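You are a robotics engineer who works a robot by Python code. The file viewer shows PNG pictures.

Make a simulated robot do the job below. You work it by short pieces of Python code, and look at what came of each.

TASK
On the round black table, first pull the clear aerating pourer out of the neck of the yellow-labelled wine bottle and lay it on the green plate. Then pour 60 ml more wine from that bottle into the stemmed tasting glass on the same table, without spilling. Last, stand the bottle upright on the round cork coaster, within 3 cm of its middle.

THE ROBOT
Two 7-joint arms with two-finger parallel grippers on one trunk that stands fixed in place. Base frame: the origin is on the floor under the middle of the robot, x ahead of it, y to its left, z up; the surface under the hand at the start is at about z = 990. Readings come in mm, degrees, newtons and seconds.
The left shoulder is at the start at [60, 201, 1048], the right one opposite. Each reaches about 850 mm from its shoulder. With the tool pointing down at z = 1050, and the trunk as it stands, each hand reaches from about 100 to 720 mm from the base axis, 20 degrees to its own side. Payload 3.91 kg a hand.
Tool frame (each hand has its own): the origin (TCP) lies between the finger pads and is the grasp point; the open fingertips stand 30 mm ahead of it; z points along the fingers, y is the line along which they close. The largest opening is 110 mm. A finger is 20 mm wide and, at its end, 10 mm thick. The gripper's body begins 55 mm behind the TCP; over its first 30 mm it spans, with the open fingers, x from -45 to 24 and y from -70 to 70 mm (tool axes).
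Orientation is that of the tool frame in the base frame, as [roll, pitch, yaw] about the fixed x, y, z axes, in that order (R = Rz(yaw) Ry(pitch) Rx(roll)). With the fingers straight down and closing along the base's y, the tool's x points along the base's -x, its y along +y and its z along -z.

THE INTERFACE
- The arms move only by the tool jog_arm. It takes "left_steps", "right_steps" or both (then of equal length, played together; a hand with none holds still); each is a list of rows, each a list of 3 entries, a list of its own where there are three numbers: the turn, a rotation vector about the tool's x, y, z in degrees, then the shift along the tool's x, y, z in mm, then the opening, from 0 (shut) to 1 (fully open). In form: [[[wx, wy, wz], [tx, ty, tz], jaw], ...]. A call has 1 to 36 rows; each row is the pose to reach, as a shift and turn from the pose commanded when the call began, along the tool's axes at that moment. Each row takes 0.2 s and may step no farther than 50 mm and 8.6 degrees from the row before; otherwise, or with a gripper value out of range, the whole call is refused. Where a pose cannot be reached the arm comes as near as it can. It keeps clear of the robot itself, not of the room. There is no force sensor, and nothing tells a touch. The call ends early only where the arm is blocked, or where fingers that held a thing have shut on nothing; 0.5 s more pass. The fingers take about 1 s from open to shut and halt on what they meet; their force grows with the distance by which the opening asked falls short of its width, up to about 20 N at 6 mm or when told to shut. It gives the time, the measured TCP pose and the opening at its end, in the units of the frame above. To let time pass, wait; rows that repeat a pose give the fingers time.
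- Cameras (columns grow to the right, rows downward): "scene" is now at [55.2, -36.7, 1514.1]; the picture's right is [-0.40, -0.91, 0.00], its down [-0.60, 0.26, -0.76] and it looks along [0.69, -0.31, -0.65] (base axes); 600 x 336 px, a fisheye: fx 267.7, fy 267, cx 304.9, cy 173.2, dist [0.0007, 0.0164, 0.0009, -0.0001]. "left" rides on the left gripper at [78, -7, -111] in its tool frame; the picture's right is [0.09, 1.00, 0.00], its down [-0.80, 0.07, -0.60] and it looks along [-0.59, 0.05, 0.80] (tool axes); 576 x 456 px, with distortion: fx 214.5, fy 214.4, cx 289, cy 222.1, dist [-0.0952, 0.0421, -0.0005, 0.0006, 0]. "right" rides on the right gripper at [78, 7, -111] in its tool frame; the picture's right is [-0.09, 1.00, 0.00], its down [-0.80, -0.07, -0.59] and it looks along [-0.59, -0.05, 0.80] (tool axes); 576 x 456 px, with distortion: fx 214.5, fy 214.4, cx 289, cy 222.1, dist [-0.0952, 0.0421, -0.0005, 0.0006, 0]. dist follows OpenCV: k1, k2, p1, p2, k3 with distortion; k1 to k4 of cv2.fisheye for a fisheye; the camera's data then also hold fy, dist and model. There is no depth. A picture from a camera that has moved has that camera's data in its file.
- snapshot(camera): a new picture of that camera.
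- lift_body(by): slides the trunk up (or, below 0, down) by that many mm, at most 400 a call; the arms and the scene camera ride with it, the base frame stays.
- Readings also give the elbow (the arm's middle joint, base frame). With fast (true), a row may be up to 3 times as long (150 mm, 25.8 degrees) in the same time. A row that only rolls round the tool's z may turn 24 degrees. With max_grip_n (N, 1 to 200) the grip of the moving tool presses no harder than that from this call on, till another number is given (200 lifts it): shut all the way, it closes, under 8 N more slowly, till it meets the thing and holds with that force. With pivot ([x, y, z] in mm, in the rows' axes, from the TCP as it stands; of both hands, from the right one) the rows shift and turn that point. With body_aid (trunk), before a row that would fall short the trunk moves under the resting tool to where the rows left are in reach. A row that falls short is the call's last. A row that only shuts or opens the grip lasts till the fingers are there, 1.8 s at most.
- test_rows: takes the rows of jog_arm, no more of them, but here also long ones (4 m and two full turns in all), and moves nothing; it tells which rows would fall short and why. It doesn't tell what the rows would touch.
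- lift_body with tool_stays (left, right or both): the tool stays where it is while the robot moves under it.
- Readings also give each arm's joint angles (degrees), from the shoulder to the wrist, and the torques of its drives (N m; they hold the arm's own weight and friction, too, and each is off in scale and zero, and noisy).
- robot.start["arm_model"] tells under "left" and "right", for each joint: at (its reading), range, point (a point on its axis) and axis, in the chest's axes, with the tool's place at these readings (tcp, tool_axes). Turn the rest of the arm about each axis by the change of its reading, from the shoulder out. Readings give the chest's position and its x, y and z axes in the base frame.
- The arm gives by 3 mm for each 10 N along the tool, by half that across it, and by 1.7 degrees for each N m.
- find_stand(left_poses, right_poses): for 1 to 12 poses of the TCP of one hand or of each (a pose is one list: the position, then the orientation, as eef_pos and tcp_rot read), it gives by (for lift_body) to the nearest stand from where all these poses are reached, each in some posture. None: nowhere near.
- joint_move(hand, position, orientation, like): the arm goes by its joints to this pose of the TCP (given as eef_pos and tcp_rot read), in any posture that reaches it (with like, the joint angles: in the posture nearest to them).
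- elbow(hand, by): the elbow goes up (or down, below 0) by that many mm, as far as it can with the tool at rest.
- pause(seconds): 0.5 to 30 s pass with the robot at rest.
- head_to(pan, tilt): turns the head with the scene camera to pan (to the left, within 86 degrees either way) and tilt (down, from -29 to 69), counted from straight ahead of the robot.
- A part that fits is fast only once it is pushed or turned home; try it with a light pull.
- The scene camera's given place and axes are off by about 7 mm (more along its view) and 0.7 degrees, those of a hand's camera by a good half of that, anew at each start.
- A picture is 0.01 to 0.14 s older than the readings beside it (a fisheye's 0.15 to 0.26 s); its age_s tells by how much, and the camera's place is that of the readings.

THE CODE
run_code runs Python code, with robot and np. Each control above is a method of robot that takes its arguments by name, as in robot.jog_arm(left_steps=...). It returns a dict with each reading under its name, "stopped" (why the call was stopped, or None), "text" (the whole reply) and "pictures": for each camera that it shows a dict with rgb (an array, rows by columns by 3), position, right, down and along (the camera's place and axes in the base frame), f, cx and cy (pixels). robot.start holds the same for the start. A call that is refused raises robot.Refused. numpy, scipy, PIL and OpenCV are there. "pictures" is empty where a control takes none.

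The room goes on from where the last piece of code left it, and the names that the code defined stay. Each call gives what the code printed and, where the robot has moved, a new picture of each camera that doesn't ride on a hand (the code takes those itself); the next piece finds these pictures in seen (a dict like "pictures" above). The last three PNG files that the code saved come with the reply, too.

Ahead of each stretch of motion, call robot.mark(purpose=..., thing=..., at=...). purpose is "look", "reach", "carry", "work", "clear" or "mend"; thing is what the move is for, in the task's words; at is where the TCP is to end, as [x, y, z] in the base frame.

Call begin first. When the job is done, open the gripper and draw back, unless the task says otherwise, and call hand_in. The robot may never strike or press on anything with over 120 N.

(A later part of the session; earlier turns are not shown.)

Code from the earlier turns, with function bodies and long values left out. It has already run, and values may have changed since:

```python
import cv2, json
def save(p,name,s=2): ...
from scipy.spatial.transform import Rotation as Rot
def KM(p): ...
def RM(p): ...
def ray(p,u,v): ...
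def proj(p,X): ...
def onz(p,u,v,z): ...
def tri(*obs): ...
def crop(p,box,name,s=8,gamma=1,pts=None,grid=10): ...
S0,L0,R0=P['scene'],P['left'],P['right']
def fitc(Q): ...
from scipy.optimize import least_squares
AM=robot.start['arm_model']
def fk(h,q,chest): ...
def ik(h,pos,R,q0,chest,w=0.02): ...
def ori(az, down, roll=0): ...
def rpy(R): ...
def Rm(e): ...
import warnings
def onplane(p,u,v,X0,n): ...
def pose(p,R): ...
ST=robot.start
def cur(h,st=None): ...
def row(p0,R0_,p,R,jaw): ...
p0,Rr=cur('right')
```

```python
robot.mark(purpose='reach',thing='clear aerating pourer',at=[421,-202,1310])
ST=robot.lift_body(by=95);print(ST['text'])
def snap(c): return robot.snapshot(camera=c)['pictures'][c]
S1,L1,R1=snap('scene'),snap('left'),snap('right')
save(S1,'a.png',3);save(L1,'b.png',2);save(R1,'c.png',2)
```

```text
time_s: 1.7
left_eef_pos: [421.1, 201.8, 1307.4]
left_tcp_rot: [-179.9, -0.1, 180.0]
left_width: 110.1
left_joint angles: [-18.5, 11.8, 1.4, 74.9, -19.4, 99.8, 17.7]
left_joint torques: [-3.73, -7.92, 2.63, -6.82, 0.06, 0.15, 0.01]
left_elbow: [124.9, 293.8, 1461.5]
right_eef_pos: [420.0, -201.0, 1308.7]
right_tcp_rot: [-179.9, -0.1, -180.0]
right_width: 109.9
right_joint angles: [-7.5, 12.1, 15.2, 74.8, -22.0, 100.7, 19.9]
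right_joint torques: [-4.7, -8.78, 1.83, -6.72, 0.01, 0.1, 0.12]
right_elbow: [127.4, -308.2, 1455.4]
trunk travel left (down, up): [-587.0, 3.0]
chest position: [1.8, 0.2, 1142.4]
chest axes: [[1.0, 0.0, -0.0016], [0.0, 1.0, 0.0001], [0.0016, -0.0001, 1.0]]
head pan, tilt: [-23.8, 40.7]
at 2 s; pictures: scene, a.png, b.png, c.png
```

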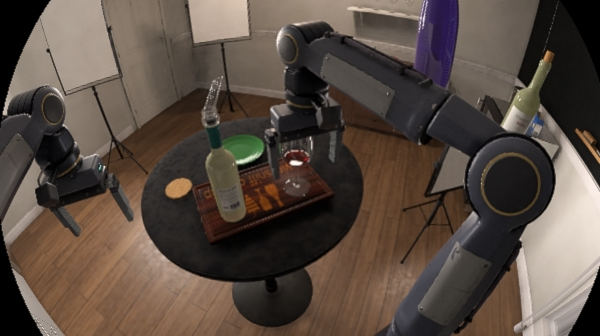

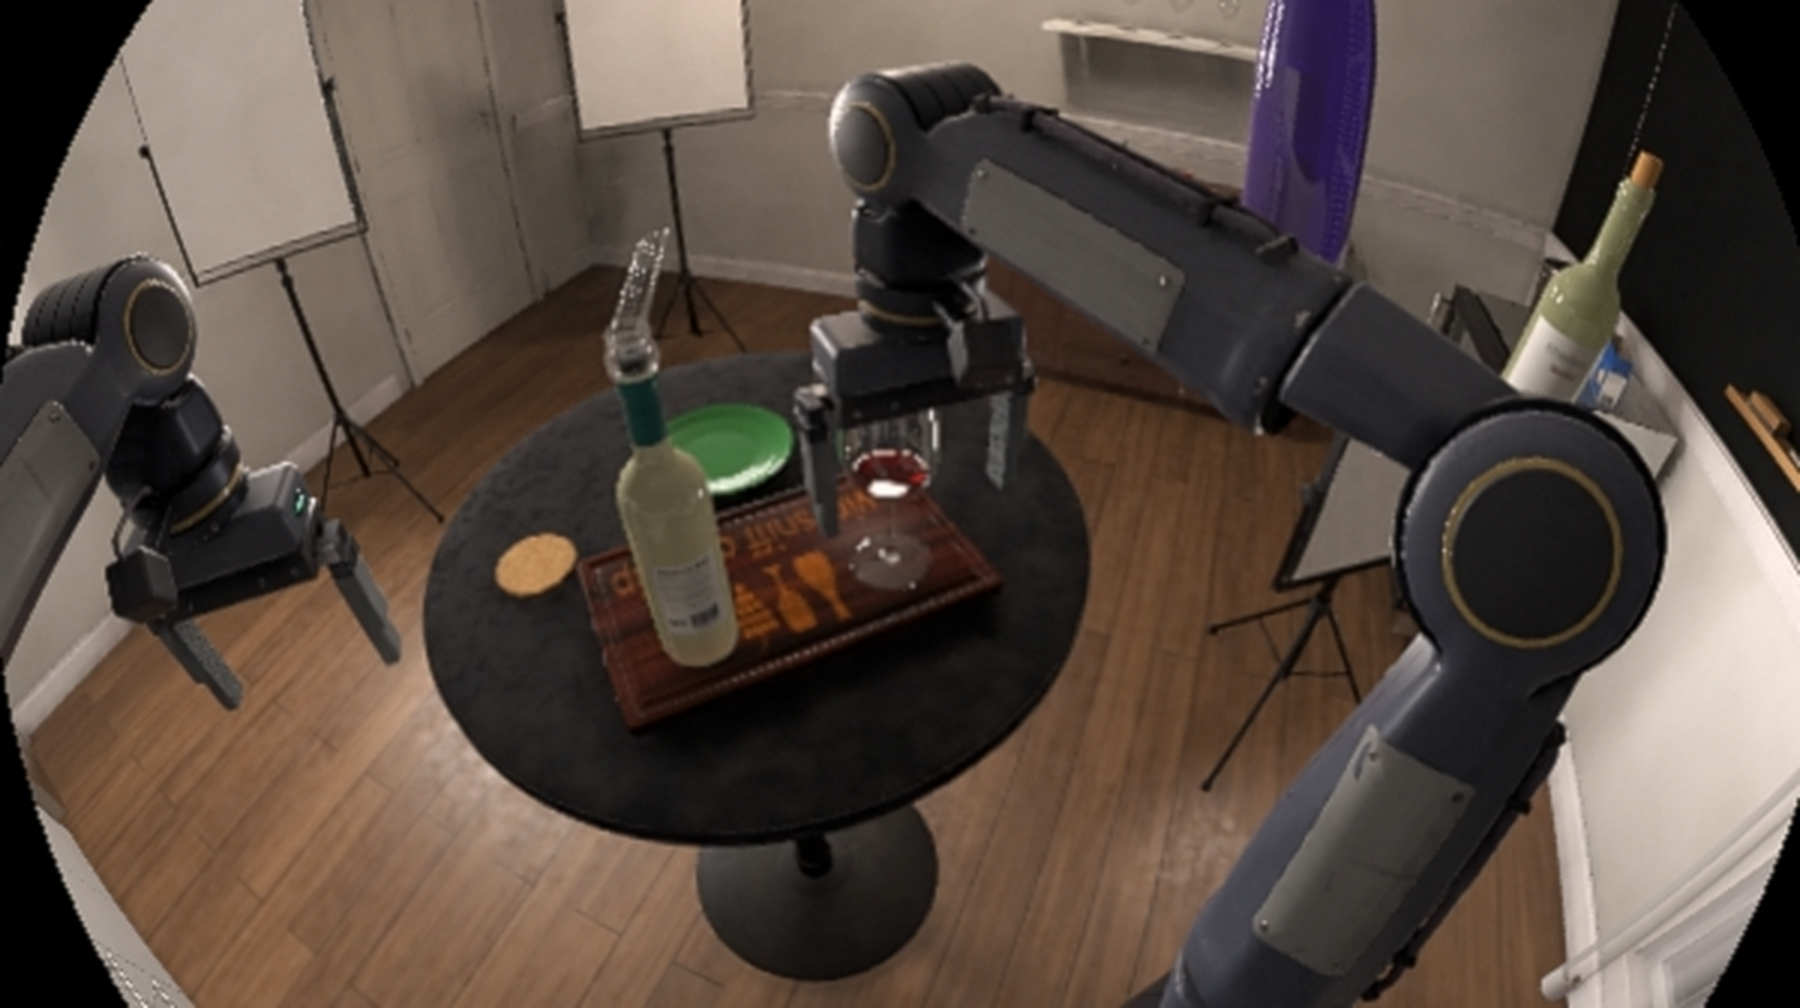

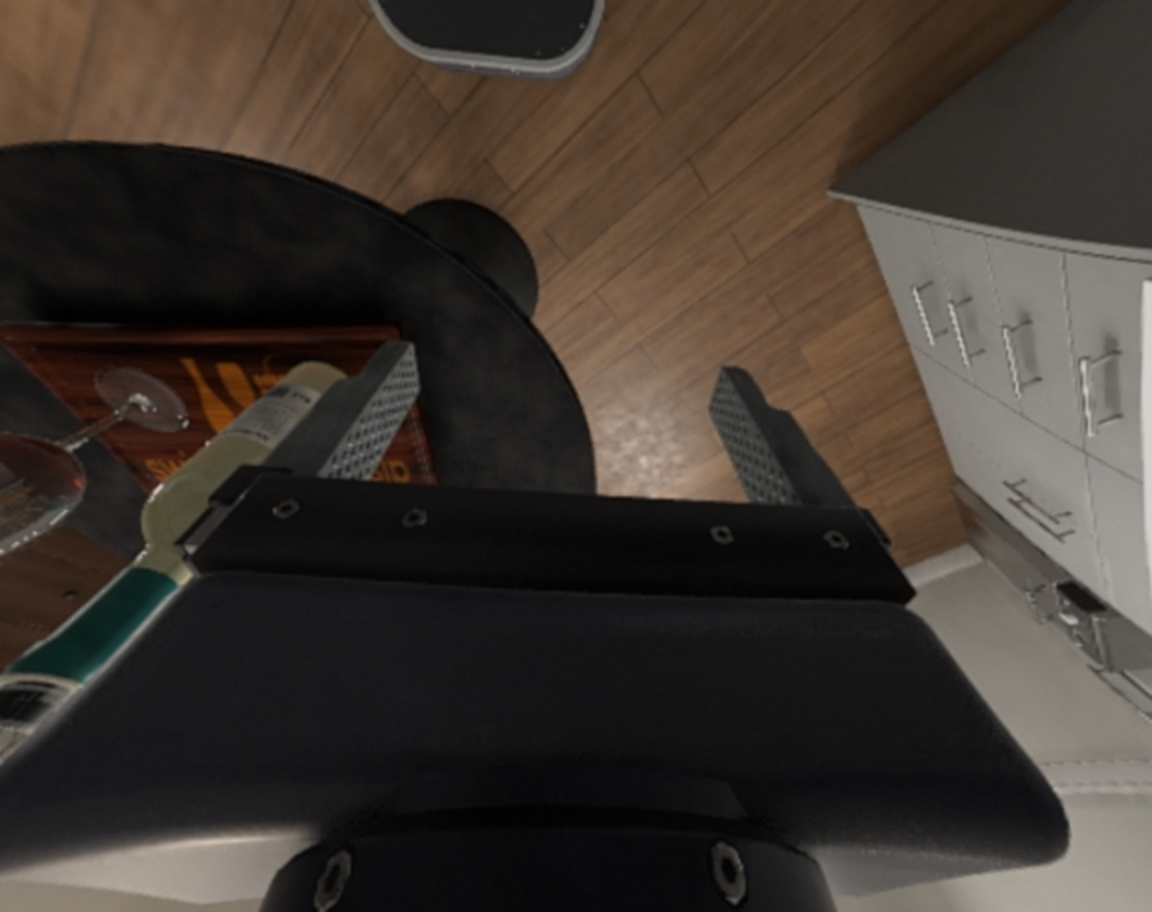

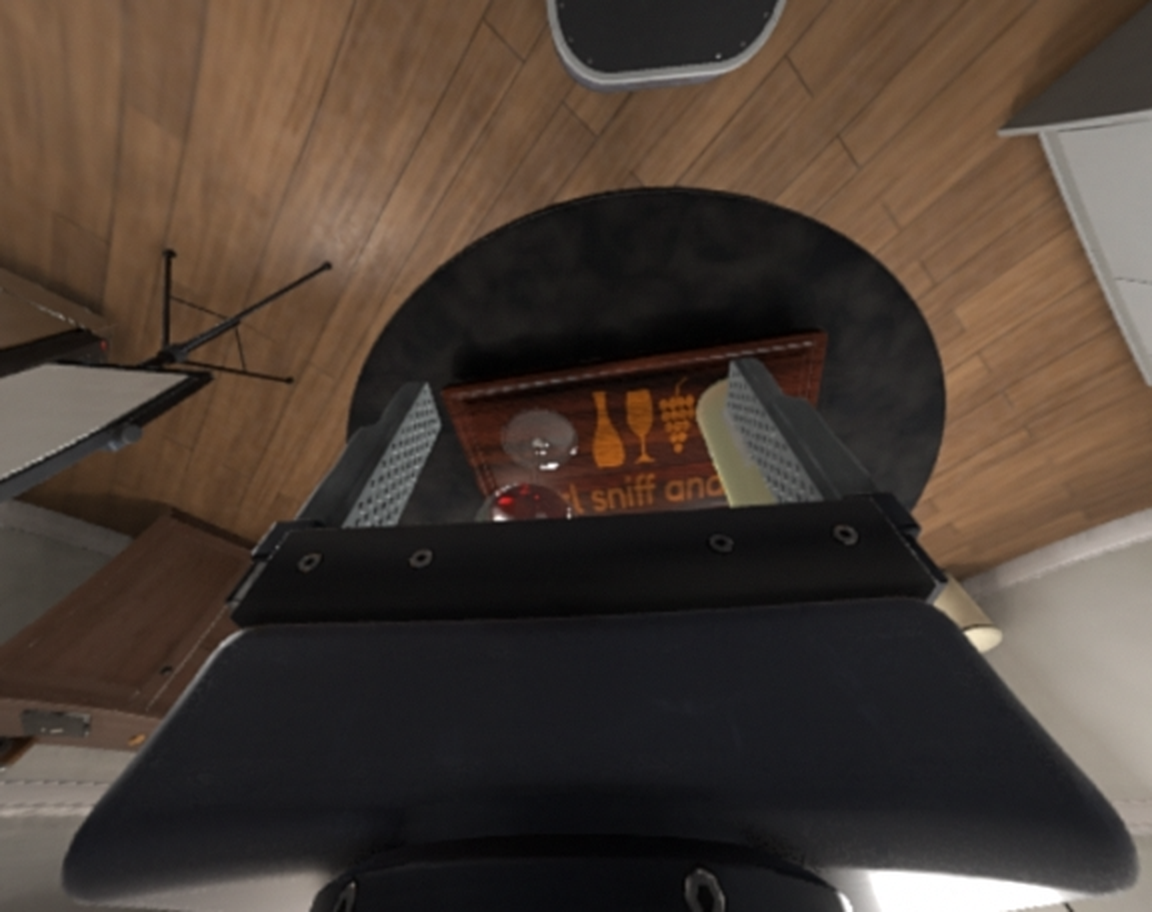

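```python
crop(S1,(155,70,345,250),'a.png',7,0.7)
crop(L1,(0,150,230,390),'b.png',5,0.7)
crop(R1,(210,155,430,270),'c.png',7,0.7)
print('green',tri((S0,561,14),(S1,550,52.5)))
```

```text
green (array([ 270.3, -742.1, 1558.1]), [0.2, 0.2])
at 2 s; pictures: a.png, b.png, c.png
```

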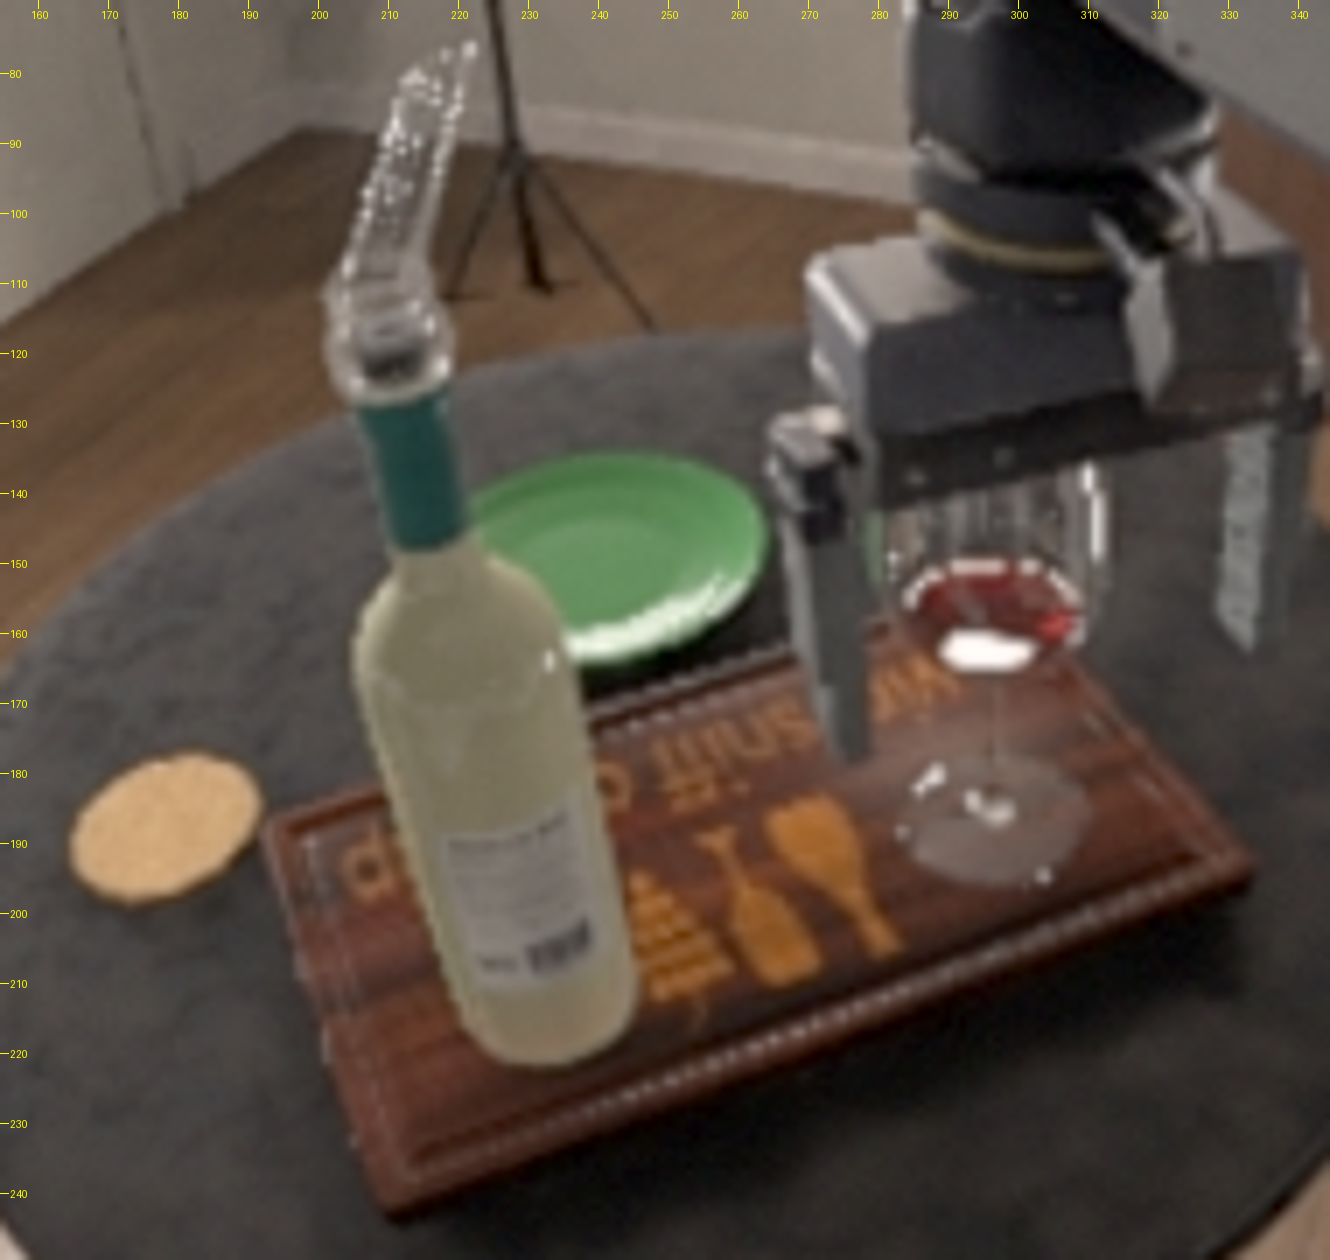

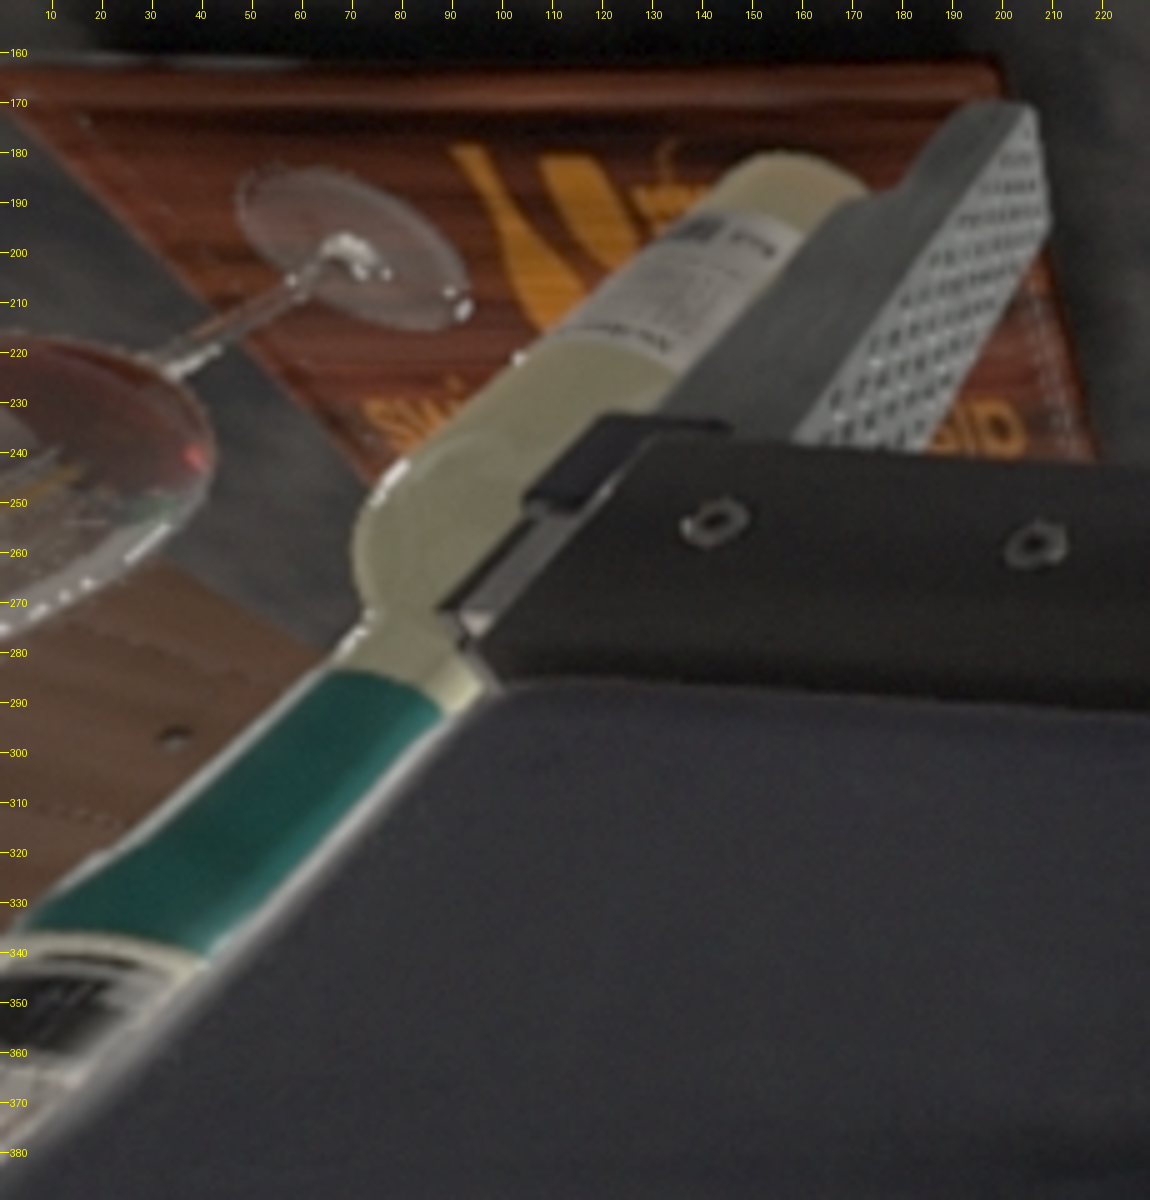

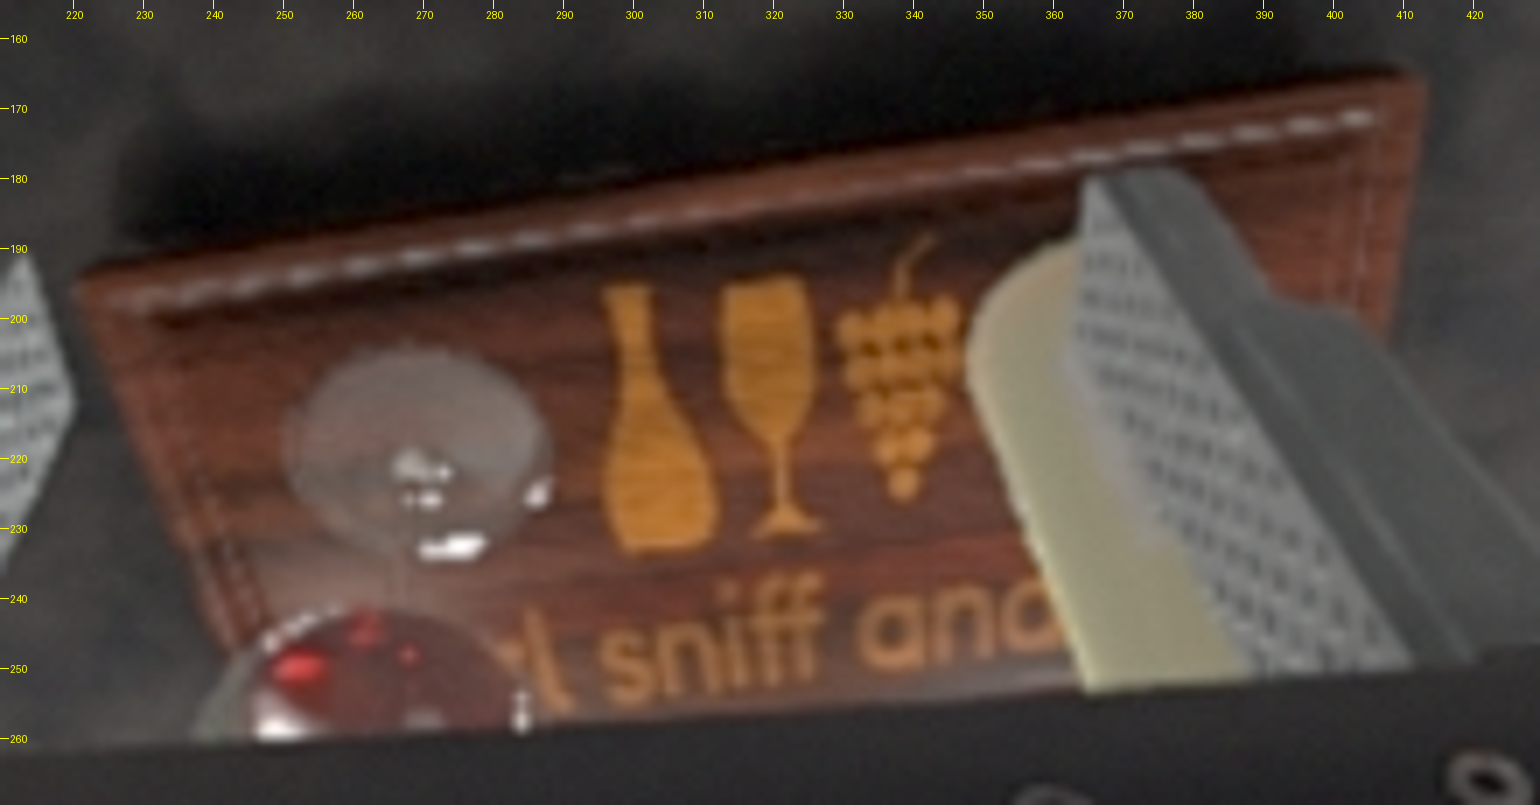

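```python
from scipy.spatial.transform import Slerp, RotationSpline
from scipy.interpolate import CubicSpline, PchipInterpolator
CMD={'left':(np.array([420.4,201.6,1308.2]),Rm([-179.9,-0.1,180])),'right':(np.array([420.4,-201.4,1309.]),Rm([-179.9,-0.1,180]))}
JAW={'left':1.,'right':1.}
def ease(n,a=0.3):
    t=(np.arange(n)+.5)/n; v=np.minimum(1,np.minimum(t,1-t)/a); v=np.sin(v*np.pi/2); s=np.cumsum(v); return s/s[-1]
def path(h,wps,n,ts=None,start=None,a=0.3):
    p0,R0_=start[:2] if start else CMD[h]; j0=start[2] if start else JAW[h]
    Ps=np.array([p0]+[w[0] for w in wps],float);Rs=Rot.from_matrix([R0_]+[w[1] for w in wps]);Js=[j0]+[w[2] for w in wps]
    if ts is None:
        d=np.maximum(np.linalg.norm(np.diff(Ps,axis=0),axis=1)/50,np.degrees((Rs[:-1].inv()*Rs[1:]).magnitude())/8.6)+1e-3
        ts=np.r_[0,np.cumsum(d)]/d.sum()
    s=np.clip(ease(n,a),0,ts[-1])
    pp=PchipInterpolator(ts,Ps)(s); RR=(Slerp(ts,Rs) if len(ts)==2 else RotationSpline(ts,Rs))(s).as_matrix(); jj=np.interp(s,ts,Js)
    return [(pp[i],RR[i],jj[i]) for i in range(n)]
def rows(h,tr): return [row(*CMD[h],*w) for w in tr]
def steps(h,tr):
    T=[CMD[h]]+[w[:2] for w in tr]
    return round(max(np.linalg.norm(T[i+1][0]-T[i][0]) for i in range(len(tr))),1),round(max(np.degrees(Rot.from_matrix(T[i][1].T@T[i+1][1]).magnitude()) for i in range(len(tr))),1)
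def test(**k):
    print({h:steps(h,t) for h,t in k.items()}); print(robot.test_rows(**{h+'_steps':rows(h,t) for h,t in k.items()})['text'])
def go(left=None,right=None,quiet=False,**kw):
    global ST
    k={h:t for h,t in (('left',left),('right',right)) if t}
    ST=robot.jog_arm(**{h+'_steps':rows(h,t) for h,t in k.items()},**kw)
    for h,t in k.items():
        CMD[h]=(np.array(t[-1][0],float),t[-1][1]);JAW[h]=t[-1][2]
        p,R=cur(h)
        if not quiet: print(h,'at',p,'err',p-CMD[h][0],np.round(np.degrees(Rot.from_matrix(R@CMD[h][1].T).as_rotvec()),2).tolist(),'w',ST[h+'_width'],'q',ST[h+'_joint angles'],'tq',ST[h+'_joint torques'],'elbow',ST[h+'_elbow'])
    if not quiet or ST['stopped']: print('t',ST['time_s'],'stopped',ST['stopped'],'chest',ST['chest position'])
    return ST
def sim(h,tr,q=None,every=3):
    q=np.array(ST[h+'_joint angles'] if q is None else q,float);ch=np.array(ST['chest position'])
    for i,w in enumerate(tr):
        q,e,eo=ik(h,w[0],w[1],q,ch)
        if i%every==every-1 or i==len(tr)-1 or e>1:
            pts=fk(h,q,ch)[2];print(i,w[0],'q',q,'e',round(e,1),round(eo,1),'elb',pts[3],'wr',pts[5])
    return q
print('neck',tri((S1,215,145),(L1,79,293)),tri((S1,211,121.5),(L1,15,350)))
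print('glass foot',tri((S1,296.3,186.5),(L1,70.5,199),(R1,269,219)),tri((L1,70.5,199),(R1,269,219)))
print('coaster',tri((S0,170,166.7),(S1,178.2,187.8)))
B=np.array([590,-50.,1138]);RL=ori(-35,10)
tl=path('left',[(B-130*RL[:,2],RL,1)],16)
s=np.array([0,-np.sin(np.radians(25)),np.cos(np.radians(25))])
RR_=ori(22,38,0)
tr=path('right',[(np.array([482,-118,1420.]),RR_,0.7)],16)
test(left=tl,right=tr);sim('left',tl);sim('right',tr)
```

```text
neck (array([ 582.6,  -45.2, 1272.9]), [1.3, 1.3]) (array([ 582.7,  -48.4, 1333.5]), [2.1, 2.1])
glass foot (array([ 604.7, -256.5, 1042.2]), [5.5, 4.3, 4.7]) (array([ 606.4, -261.8, 1037.1]), [2.8, 2.8])
coaster (array([ 798.6,  116.3, 1007.5]), [0.4, 0.4])
{'left': (np.float64(19.2), np.float64(6.9)), 'right': (np.float64(12.1), np.float64(4.5))}
every row is in reach
2 [ 427.4  182.2 1292.1] q [-18.8   8.5   2.4  82.8 -19.2  87.2  17.3] e 0.0 0.0 elb [ 107.2  301.1 1462.3] wr [ 398.1  192.8 1494.8]
5 [ 442.4  140.9 1257.9] q [-19.3   2.7   3.6  99.8 -20.2  58.5  16.1] e 0.0 0.0 elb [  74.6  312.6 1461.7] wr [ 355.1  177.6 1439.7]
8 [ 457.9   98.3 1222.6] q [-19.2   1.6   3.4 115.9 -26.2  25.1  17.3] e 0.0 0.0 elb [  68.6  314.7 1461.2] wr [ 324.2  165.  1363. ]
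11 [ 473.4   55.8 1187.4] q [  30.5   16.3   56.6  127.6 -143.7   18.4  119.4] e 0.0 0.0 elb [ 141.8  358.2 1431. ] wr [ 313.   151.8 1271.4]
14 [ 484.3   25.7 1162.5] q [  38.8   46.7   70.2  130.7 -164.    41.5  108. ] e 0.0 0.0 elb [ 251.9  426.  1307.8] wr [ 318.8  140.2 1201.6]
15 [ 485.1   23.4 1160.6] q [  39.9   51.2   72.4  130.7 -164.    43.2  103.3] e 0.0 0.0 elb [ 262.2  433.1 1283.9] wr [ 319.7  139.2 1196.2]
2 [ 427.1 -192.3 1321.1] q [ -8.3  11.   16.2  74.8 -22.7  97.   18.8] e 0.0 0.0 elb [ 123.5 -306.2 1457.7] wr [ 407.6 -196.3 1525.1]
5 [ 441.4 -173.  1346.8] q [ -9.5   7.8  18.   76.  -23.6  87.8  16.2] e 0.0 0.0 elb [ 105.1 -308.9 1460. ] wr [ 381.  -188.4 1542.1]
8 [ 456.1 -153.  1373.4] q [-10.2   4.8  19.4  78.1 -24.1  76.8  13.2] e 0.0 0.0 elb [  87.8 -311.9 1460.9] wr [ 357.5 -183.2 1550.5]
11 [ 470.8 -133.1 1399.9] q [-10.4   2.4  20.1  80.8 -24.   64.4   9.6] e 0.0 0.0 elb [  73.4 -314.6 1460.9] wr [ 340.2 -180.1 1550.7]
14 [ 481.2 -119.1 1418.6] q [-10.4   1.1  20.3  82.8 -23.4  54.9   6.5] e 0.0 0.0 elb [  66.1 -316.  1460.6] wr [ 332.7 -178.6 1546.7]
15 [ 482. -118. 1420.] q [-10.4   1.   20.3  83.  -23.3  54.2   6.3] e 0.0 0.0 elb [  65.7 -316.1 1460.6] wr [ 332.3 -178.5 1546.3]
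at 2 s; pictures: scene
```

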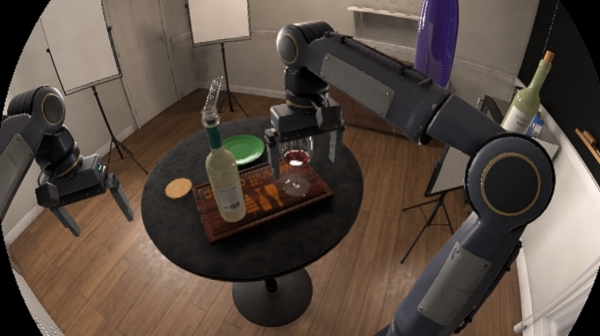

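```python
def jac(h,q,ch):
    m=AM[h]; T=np.eye(4); pts=[];axs=[]
    for i in range(7):
        a=np.array(m['axis'][i]);a/=np.linalg.norm(a);p=np.array(m['point'][i])
        pts.append((T@np.r_[p,1])[:3]+ch);axs.append(T[:3,:3]@a)
        R=cv2.Rodrigues(a*np.radians(q[i]-m['at'][i]))[0]
        Ti=np.eye(4);Ti[:3,:3]=R;Ti[:3,3]=p-R@p;T=T@Ti
    p=(T@np.r_[m['tcp'],1])[:3]+ch;R=T[:3,:3]@np.array(m['tool_axes']).T
    pts=np.array(pts);axs=np.array(axs)
    return p,R,np.r_[np.cross(axs,p-pts).T,axs.T],pts
def dik(h,pos,R,q,ch,it=60):
    rg=np.array(AM[h]['range']);q=np.array(q,float);W=np.r_[[1/300]*3,[1]*3]
    for _ in range(it):
        p,Rq,J,pts=jac(h,q,ch);e=np.r_[pos-p,Rot.from_matrix(R@Rq.T).as_rotvec()]
        if np.linalg.norm(e*W)<3e-4:break
        Jw=J*W[:,None];dq=Jw.T@np.linalg.solve(Jw@Jw.T+1e-4*np.eye(6),e*W)
        dq=np.degrees(dq);dq*=min(1,2/np.abs(dq).max());q=np.clip(q+dq,rg[:,0],rg[:,1])
    return q,np.linalg.norm(e[:3]),np.degrees(np.linalg.norm(e[3:])),pts
def sim(h,tr,q=None,every=3):
    q=np.array(ST[h+'_joint angles'] if q is None else q,float);ch=np.array(ST['chest position'])
    for i,w in enumerate(tr):
        q,e,eo,pts=dik(h,w[0],w[1],q,ch)
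        if i%every==every-1 or i==len(tr)-1 or e>1: print(i,w[0],'q',q,'e',round(e,1),round(eo,1),'elb',pts[3],'wr',pts[5])
    return q
B=np.array([583,-47.,1145])
for az in [-35,-25,-18]:
    RL=ori(az,10);tl=path('left',[(B-125*RL[:,2],RL,1)],16);print(az);q=sim('left',tl)
    sim('left',path('left',[(B,RL,1)],4,start=tl[-1]),q,4)
```

```text
-35
2 [ 427.1  182.2 1292.8] q [-18.8   8.5   2.4  82.7 -19.2  87.3  17.3] e 0.0 0.0 elb [ 107.   301.2 1462.4] wr [ 397.8  192.8 1495.4]
5 [ 441.4  141.  1260. ] q [-19.3   2.5   3.8  99.6 -20.2  58.9  16.2] e 0.0 0.0 elb [  73.5  312.9 1461.6] wr [ 354.   177.6 1441.8]
8 [ 456.2   98.4 1226.2] q [-19.2   1.1   3.7 115.7 -25.9  25.8  17.2] e 0.0 0.0 elb [  65.9  315.6 1460.9] wr [ 322.5  165.1 1366.5]
11 [ 471.    55.9 1192.4] q [   7.3   10.    29.9  127.6 -164.    13.8  144.6] e 0.0 0.0 elb [ 118.1  322.9 1452.9] wr [ 310.5  152.  1276.3]
14 [ 481.4   25.9 1168.5] q [  38.3   43.8   69.7  131.  -164.    40.5  110.7] e 0.0 0.0 elb [ 243.7  421.6 1322.3] wr [ 315.9  140.4 1207.7]
15 [ 482.2   23.6 1166.7] q [  39.4   48.1   71.8  131.  -164.    42.3  106.3] e 0.0 0.0 elb [ 254.5  429.1 1300.2] wr [ 316.8  139.4 1202.3]
3 [ 583.  -47. 1145.] q [  22.7   63.2   63.1  107.9 -164.    39.2   97.1] e 0.0 0.0 elb [ 338.4  363.4 1246.4] wr [ 417.6   68.8 1180.6]
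-25
2 [ 426.   180.2 1292.8] q [-19.5   8.5   2.6  83.  -20.   87.4  19. ] e 0.0 0.0 elb [ 106.8  300.7 1462.5] wr [ 395.9  187.9 1495.5]
5 [ 437.8  134.7 1260. ] q [-21.6   2.8   4.6 100.3 -24.8  59.7  23.7] e 0.0 0.0 elb [  74.8  311.8 1462. ] wr [ 347.4  161.1 1442.1]
8 [ 450.    87.6 1226.2] q [-23.7   2.    5.5 116.8 -44.7  29.8  41.7] e 0.0 0.0 elb [  70.3  313.2 1461.7] wr [ 309.2  136.  1367.1]
11 [ 462.2   40.7 1192.4] q [ -22.1   10.6    8.3  129.1 -136.7   24.4  128.8] e 0.0 0.0 elb [ 117.5  293.5 1462.9] wr [ 289.1  110.9 1276.9]
14 [ 470.8    7.6 1168.5] q [ -11.5   25.    19.7  132.9 -164.    50.   146.2] e 1.5 0.5 elb [ 199.6  279.9 1440.6] wr [ 288.    91.9 1207.7]
15 [ 471.4    5.  1166.7] q [  -5.8   27.3   26.3  132.9 -164.    52.8  143. ] e 2.1 0.7 elb [ 214.2  289.8 1430.5] wr [ 288.4   90.3 1202.3]
0 [ 492.5   -4.8 1162.6] q [  -2.5   31.9   30.   128.6 -164.    52.5  139.1] e 1.5 0.5 elb [ 238.   292.8 1415.4] wr [ 309.5   80.5 1198.2]
1 [ 527.2  -21.  1155.9] q [  -0.1   38.5   32.9  121.4 -164.    51.2  134. ] e 1.6 0.6 elb [ 270.2  291.8 1391.8] wr [ 344.2   64.3 1191.4]
2 [ 561.9  -37.2 1149.1] q [   1.1   44.8   35.2  113.7 -164.    49.2  129.1] e 1.5 0.6 elb [ 298.   288.2 1366.9] wr [ 378.9   48.1 1184.7]
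3 [ 583.  -47. 1145.] q [   1.8   48.7   36.8  108.8 -164.    47.8  125.8] e 1.2 0.4 elb [ 313.7  285.7 1350.1] wr [ 400.    38.3 1180.6]
-18
2 [ 425.4  178.7 1292.8] q [-19.9   8.6   2.7  83.1 -20.6  87.6  20.2] e 0.0 0.0 elb [ 107.1  300.2 1462.7] wr [ 395.   184.3 1495.5]
5 [ 435.9  129.9 1260. ] q [-23.2   3.3   5.2 100.5 -27.9  60.8  28.9] e 0.0 0.0 elb [  77.5  310.3 1462.4] wr [ 343.9  149.1 1442.2]
8 [ 446.8   79.5 1226.2] q [-27.    3.4   6.4 116.7 -53.6  34.4  54.7] e 0.0 0.0 elb [  77.5  308.9 1462.8] wr [ 302.4  114.6 1367.4]
11 [ 457.7   29.2 1192.4] q [ -29.9   13.2    7.   128.5 -123.5   33.7  122.9] e 0.0 0.0 elb [ 126.8  278.3 1465.1] wr [ 278.2   80.4 1277.2]
14 [ 465.3   -6.2 1168.5] q [ -27.8   27.3   10.3  131.7 -150.5   56.4  145.2] e 0.0 0.0 elb [ 197.1  236.8 1449.8] wr [ 273.8   55.4 1207.7]
15 [ 465.9   -9.  1166.7] q [ -27.7   28.6   10.3  131.7 -151.8   58.4  146. ] e 0.0 0.0 elb [ 202.9  232.8 1447.6] wr [ 273.9   53.4 1202.3]
3 [ 583.  -47. 1145.] q [ -23.7   43.6    7.5  108.3 -158.    49.   144.5] e 0.0 0.0 elb [ 273.4  197.5 1405.1] wr [ 391.    15.4 1180.5]
at 2 s; pictures: none, as the robot has not moved
```

```python
for az in [-38,-42,-46]:
    RL=ori(az,10);tl=path('left',[(B-125*RL[:,2],RL,1)],18);print(az);q=sim('left',tl,every=2)
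    sim('left',path('left',[(B,RL,1)],4,start=tl[-1]),q,4)
r=robot.test_rows(left_steps=rows('left',tl));print(r)
```

```text
-38
1 [ 423.   194.6 1302.5] q [-18.4  10.8   1.8  77.6 -19.1  95.2  17.2] e 0.0 0.0 elb [ 119.6  296.8 1461.6] wr [ 412.4  198.9 1507.2]
3 [ 430.1  176.1 1287.3] q [-18.7   7.3   2.7  85.4 -18.8  82.7  16.4] e 0.0 0.0 elb [ 100.4  303.7 1462.4] wr [ 390.7  191.9 1487.9]
5 [ 439.2  152.  1267.6] q [-18.7   3.6   3.5  95.5 -18.7  65.6  14.7] e 0.0 0.0 elb [  79.8  311.  1462. ] wr [ 365.1  184.7 1455.9]
7 [ 448.5  127.5 1247.5] q [-18.5   1.2   3.6 105.4 -18.9  47.   12.3] e 0.0 0.0 elb [  66.6  315.4 1461. ] wr [ 343.6  178.9 1415.9]
9 [ 457.9  102.9 1227.4] q [-18.    1.    3.3 114.6 -19.3  26.8   9.2] e 0.0 0.0 elb [  65.6  315.8 1460.9] wr [ 328.   173.8 1369.4]
11 [ 467.2   78.4 1207.3] q [-16.2   4.    3.3 122.3 -18.9   5.    3.9] e 0.0 0.0 elb [  82.4  311.1 1461.8] wr [ 319.5  168.4 1317.5]
13 [ 476.3   54.3 1187.6] q [-10.9  10.8   6.5 127.6 -21.7 -17.5  -0.3] e 0.0 0.0 elb [ 122.1  304.2 1458.8] wr [ 318.8  162.  1262.7]
15 [ 483.4   35.7 1172.4] q [ -9.5  18.7   5.8 129.5 -24.8 -34.8  -4.2] e 0.0 0.0 elb [ 166.4  294.7 1449.9] wr [ 323.8  155.8 1218.9]
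17 [ 486.    28.8 1166.7] q [ -9.   22.    5.6 129.6 -26.2 -41.1  -5.9] e 0.1 0.0 elb [ 185.1  290.5 1444. ] wr [ 326.9  153.1 1202.3]
3 [ 583.  -47. 1145.] q [-15.4  40.7   5.4 107.2 -19.5 -36.3  -9.5] e 0.0 0.0 elb [ 272.5  234.3 1403.8] wr [ 423.9   77.3 1180.6]
-42
1 [ 423.3  194.9 1302.5] q [-18.3  10.8   1.7  77.5 -19.   95.2  17. ] e 0.0 0.0 elb [ 119.7  296.9 1461.6] wr [ 412.7  199.6 1507.2]
3 [ 430.9  177.  1287.3] q [-18.3   7.4   2.6  85.2 -18.3  82.7  15.4] e 0.0 0.0 elb [ 100.8  303.9 1462.4] wr [ 392.   194.5 1487.8]
5 [ 440.8  153.9 1267.6] q [-18.    3.7   3.2  95.1 -17.3  65.6  12.4] e 0.0 0.0 elb [  80.4  311.1 1461.9] wr [ 368.   189.9 1455.8]
7 [ 450.9  130.3 1247.5] q [-17.3   1.4   3.2 104.8 -15.7  46.9   7.6] e 0.0 0.0 elb [  67.5  315.3 1461. ] wr [ 348.3  186.8 1415.7]
9 [ 461.   106.7 1227.4] q [-16.2   1.3   2.7 113.7 -11.1  27.   -1.1] e 0.0 0.0 elb [  67.   315.6 1460.9] wr [ 334.8  184.4 1369.1]
11 [ 471.1   83.1 1207.3] q [ -4.8   4.4  12.1 121.   20.4   7.2 -38.5] e 0.0 0.0 elb [  85.6  315.2 1460.1] wr [ 328.7  181.5 1317.2]
13 [ 481.    59.9 1187.6] q [ 45.4  25.   69.8 125.9  29.9 -14.2 -67. ] e 0.0 0.0 elb [ 160.1  402.1 1395.9] wr [ 330.5  177.4 1262.4]
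15 [ 488.7   42.1 1172.4] q [ 46.1  42.1  72.8 127.4  15.1 -24.8 -70.6] e 0.0 0.0 elb [ 217.   441.1 1322.6] wr [ 337.6  172.7 1218.8]
17 [ 491.5   35.4 1166.7] q [ 46.1  48.   72.8 127.4   9.3 -27.1 -72.2] e 0.0 0.0 elb [ 234.5  449.2 1293.2] wr [ 341.5  170.5 1202.3]
3 [ 583.  -47. 1145.] q [ 23.9  60.1  60.2 106.1  10.4 -27.4 -76.9] e 0.0 0.0 elb [ 328.   370.9 1260.7] wr [ 433.    88.1 1180.6]
-46
1 [ 423.5  195.2 1302.5] q [-18.2  10.8   1.7  77.5 -18.9  95.2  16.8] e 0.0 0.0 elb [ 119.9  296.9 1461.5] wr [ 413.1  200.3 1507.2]
3 [ 431.8  177.9 1287.3] q [-17.9   7.4   2.6  85.  -17.8  82.7  14.4] e 0.0 0.0 elb [ 101.4  304.  1462.3] wr [ 393.5  197.  1487.8]
5 [ 442.5  155.6 1267.6] q [-17.2   3.9   3.   94.6 -15.9  65.6  10. ] e 0.0 0.0 elb [  81.5  311.  1461.9] wr [ 371.1  194.9 1455.7]
7 [ 453.5  132.9 1247.5] q [-16.1   1.7   2.8 104.1 -12.5  47.1   3. ] e 0.0 0.0 elb [  69.1  315.  1461.1] wr [ 353.3  194.5 1415.5]
9 [ 464.4  110.2 1227.4] q [-14.4   1.7   2.3 112.6  -3.4  27.9 -10.8] e 0.0 0.0 elb [  69.5  315.2 1461. ] wr [ 342.2  194.6 1368.7]
11 [ 475.3   87.5 1207.3] q [ -2.7   5.   11.3 119.5  38.1  11.5 -58.9] e 0.0 0.0 elb [  89.3  315.8 1459.6] wr [ 338.6  194.1 1316.8]
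13 [ 486.1   65.2 1187.6] q [  11.    12.7   23.4  123.7  119.9   17.  -150.8] e 0.0 0.0 elb [ 132.5  328.1 1447.8] wr [ 343.2  191.9 1262.1]
15 [ 494.4   48.  1172.4] q [   8.4   20.2   18.3  124.8  129.5   31.5 -169.2] e 0.0 0.0 elb [ 175.   326.4 1435.2] wr [ 352.5  188.5 1218.6]
17 [ 497.5   41.6 1166.7] q [   5.6   23.1   14.1  124.6  129.5   37.5 -172. ] e 0.0 0.0 elb [ 191.7  320.4 1430.6] wr [ 357.2  186.8 1202.2]
3 [ 583.  -47. 1145.] q [ -14.6   40.7    1.9  104.6  138.9   35.9 -172. ] e 0.0 0.0 elb [ 273.4  237.4 1402.7] wr [ 442.7   98.2 1180.5]
{'stopped': None, 'text': 'every row is in reach', 'every row is in reach': '', 'pictures': {}}
at 2 s; pictures: scene
```

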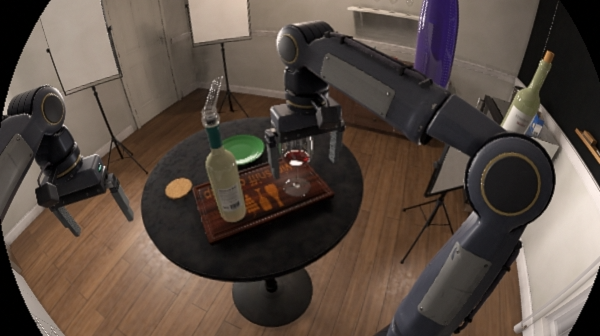

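```python
RL=ori(-38,10);tl=path('left',[(B-125*RL[:,2],RL,1)],18)
tr=path('right',[(np.array([480,-115,1422.]),ori(22,38,0),0.6)],18)
robot.mark(purpose='reach',thing='yellow-labelled wine bottle (left hand) and its clear aerating pourer (right hand)',at=[583,-47,1145])
go(tl,tr)
S2,L2,R2=snap('scene'),snap('left'),snap('right')
save(S2,'a.png',3);save(L2,'b.png',2);save(R2,'c.png',2)
```

```text
left at [ 484.7   28.2 1168.8] err [-1.3 -0.6  2.1] [0.05, -0.16, 0.09] w 110.1 q [-11.5, 21.4, 3.1, 130.2, -26.0, -41.6, -5.3] tq [-2.88, -9.51, 2.58, -4.63, -0.06, -0.99, 0.04] elbow [179.9, 285.9, 1445.7]
right at [ 477.7 -114.8 1423.2] err [-2.3  0.2  1.2] [0.21, -0.02, 0.24] w 65.7 q [-11.3, 0.3, 20.4, 83.0, -23.5, 54.9, 7.0] tq [-3.02, -4.98, 1.54, -6.95, -0.19, -1.05, 0.18] elbow [61.6, -316.8, 1460.8]
t 6.5 stopped None chest [1.5, 0.1, 1142.6]
at 7 s; pictures: scene, a.png, b.png, c.png
```

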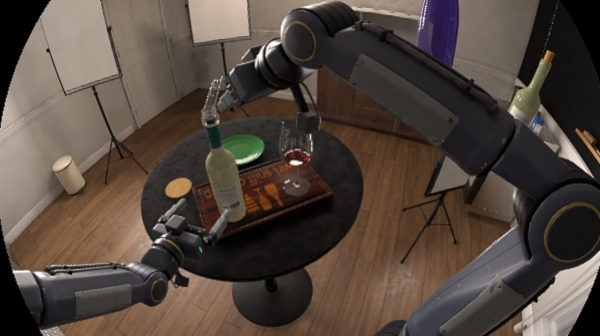

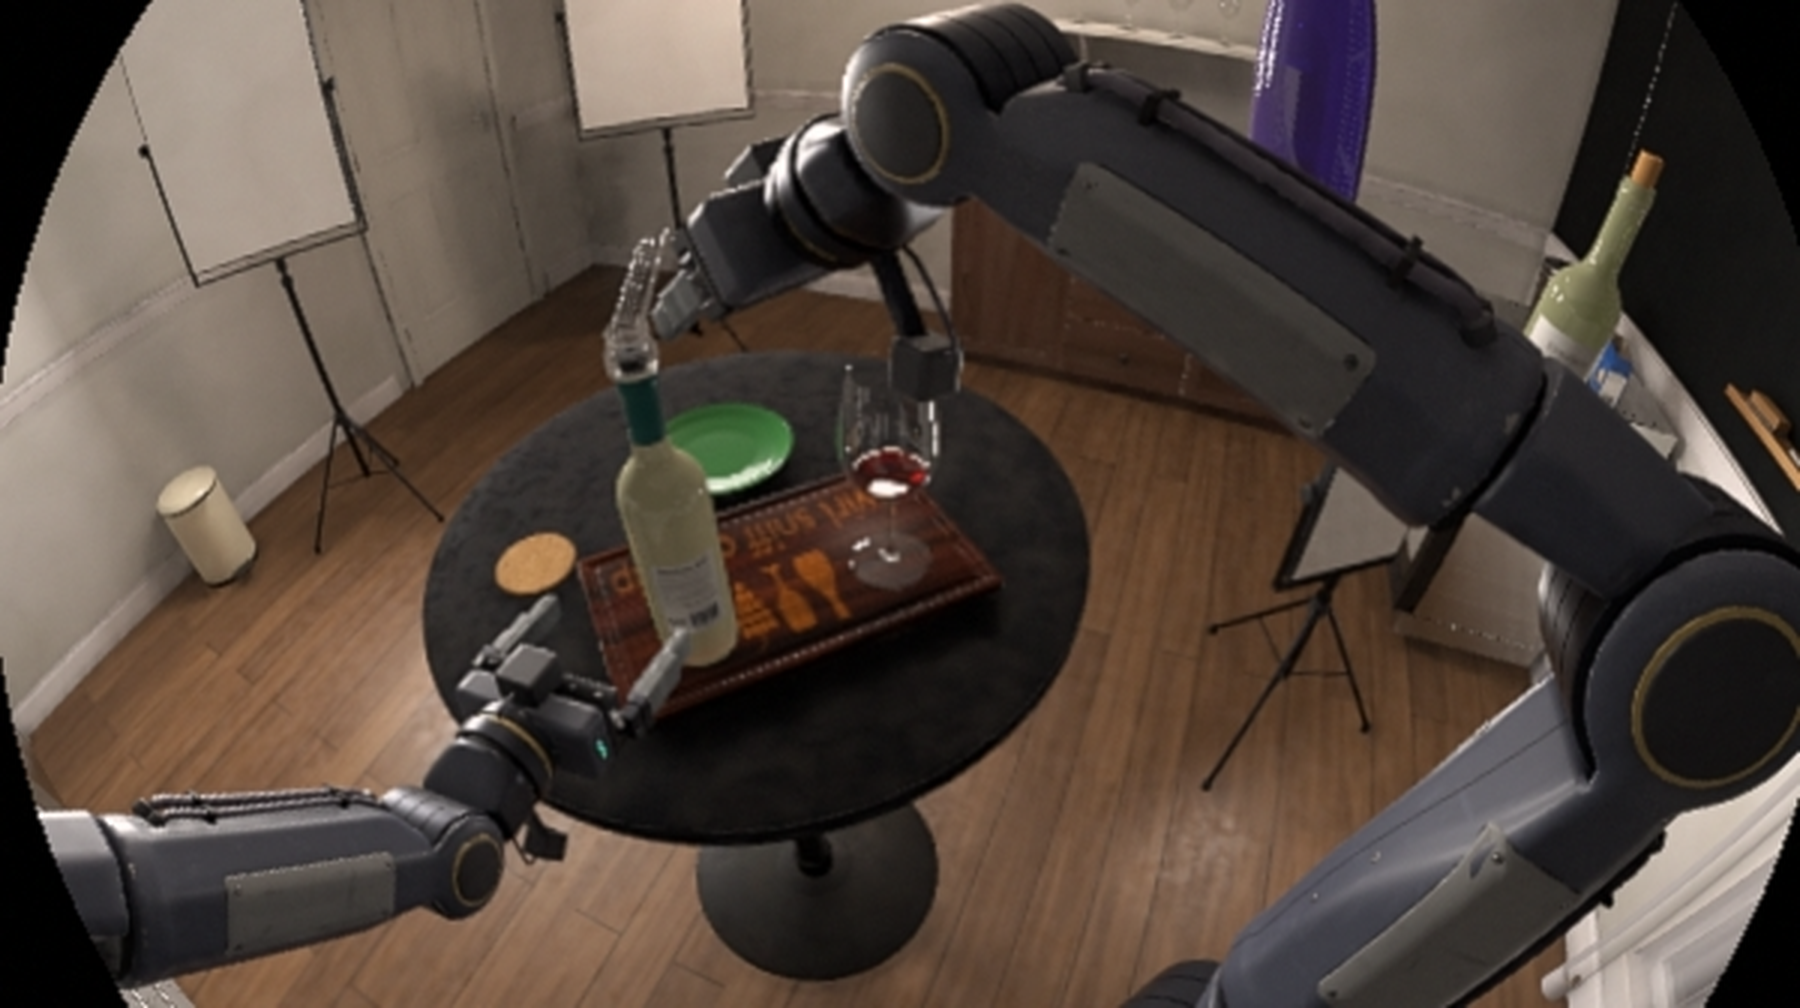

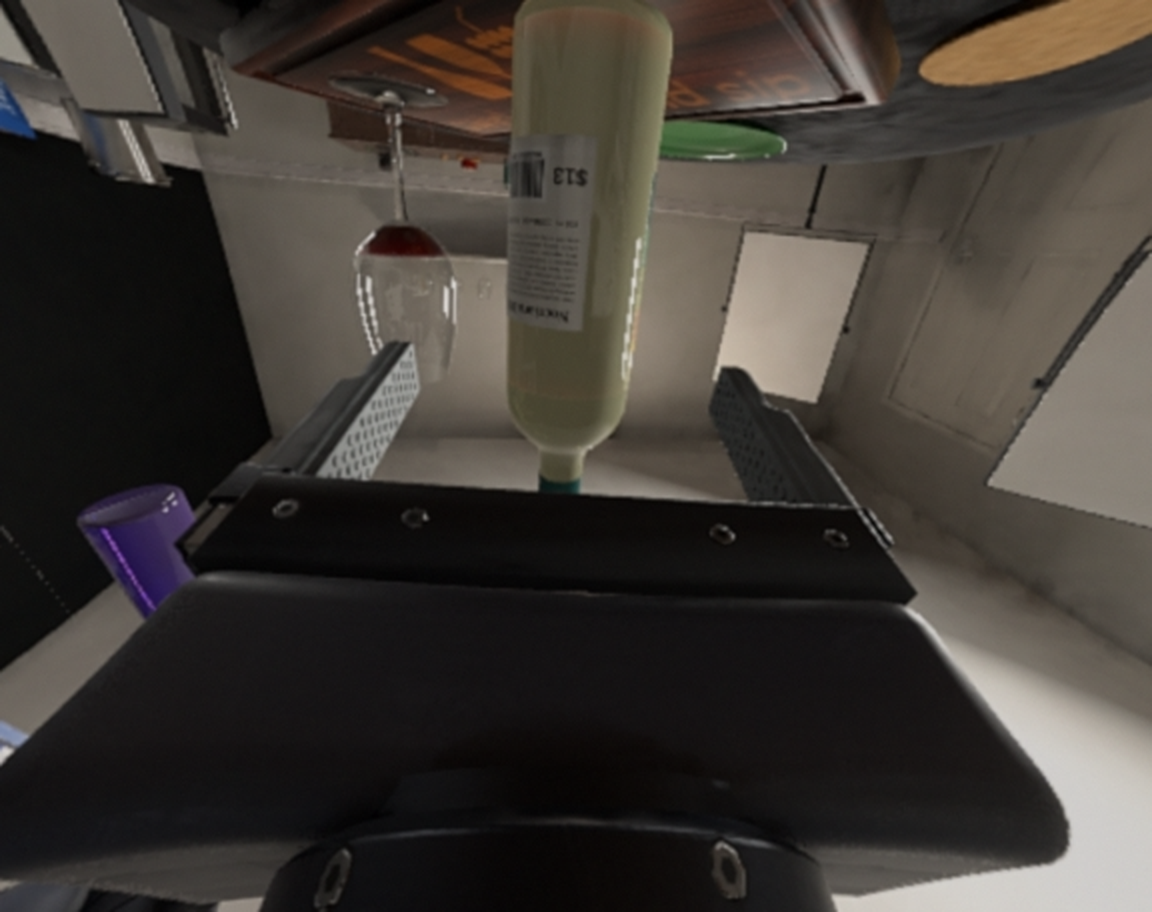

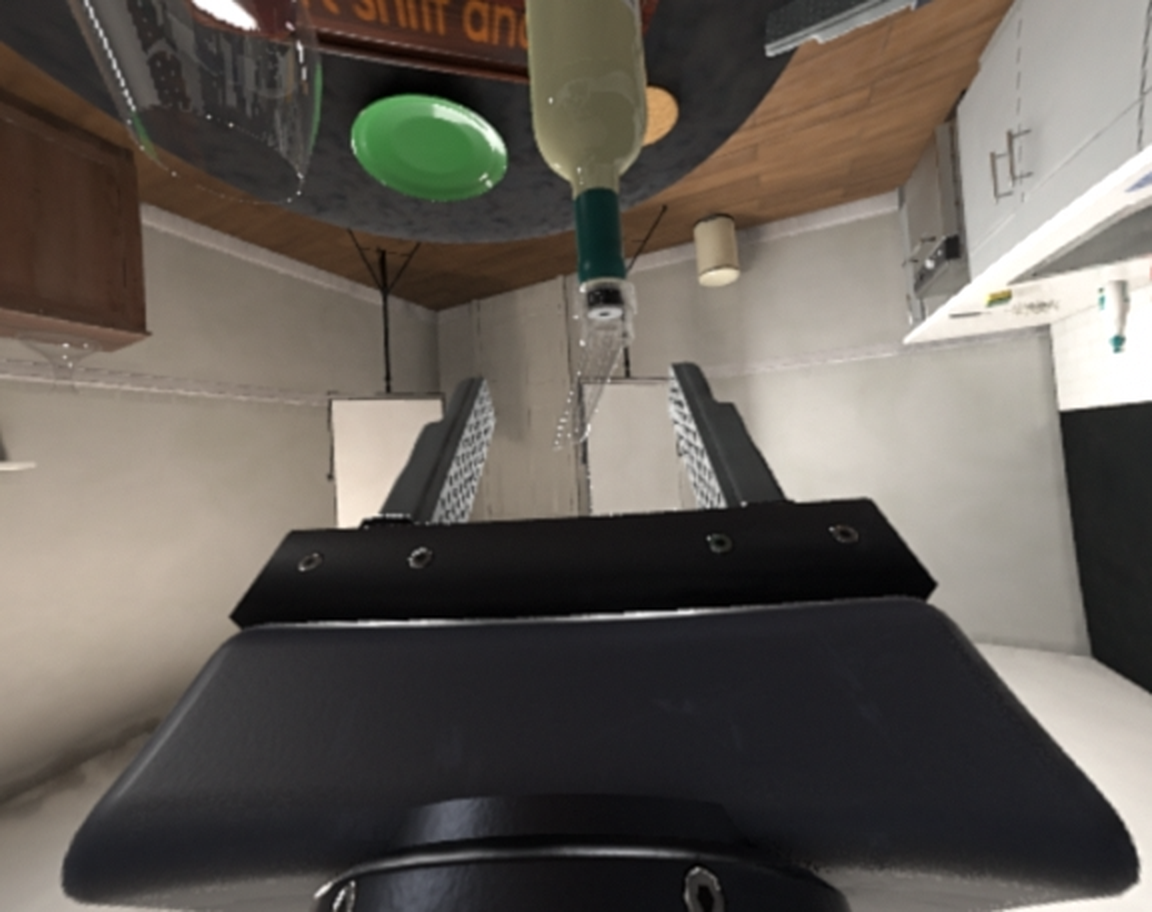

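```python
def snapn(c,n=6):
    ps=[snap(c) for _ in range(n)];p=dict(ps[-1]);p['rgb']=np.mean([q['rgb'] for q in ps],0).round().astype(np.uint8)
    p['sd']=float(np.std([q['rgb'].astype(float) for q in ps],0).mean());return p
R2=snapn('right');L2=snapn('left');S2=snapn('scene');print(R2['sd'],L2['sd'],S2['sd'])
crop(R2,(255,70,345,235),'a.png',8,1)
crop(L2,(155,25,245,200),'b.png',8,.7)
crop(L2,(235,0,405,255),'c.png',5,.7)
```

```text
2.7986831403311685 2.660096532371487 0.6522568700294005
at 7 s; pictures: a.png, b.png, c.png
```

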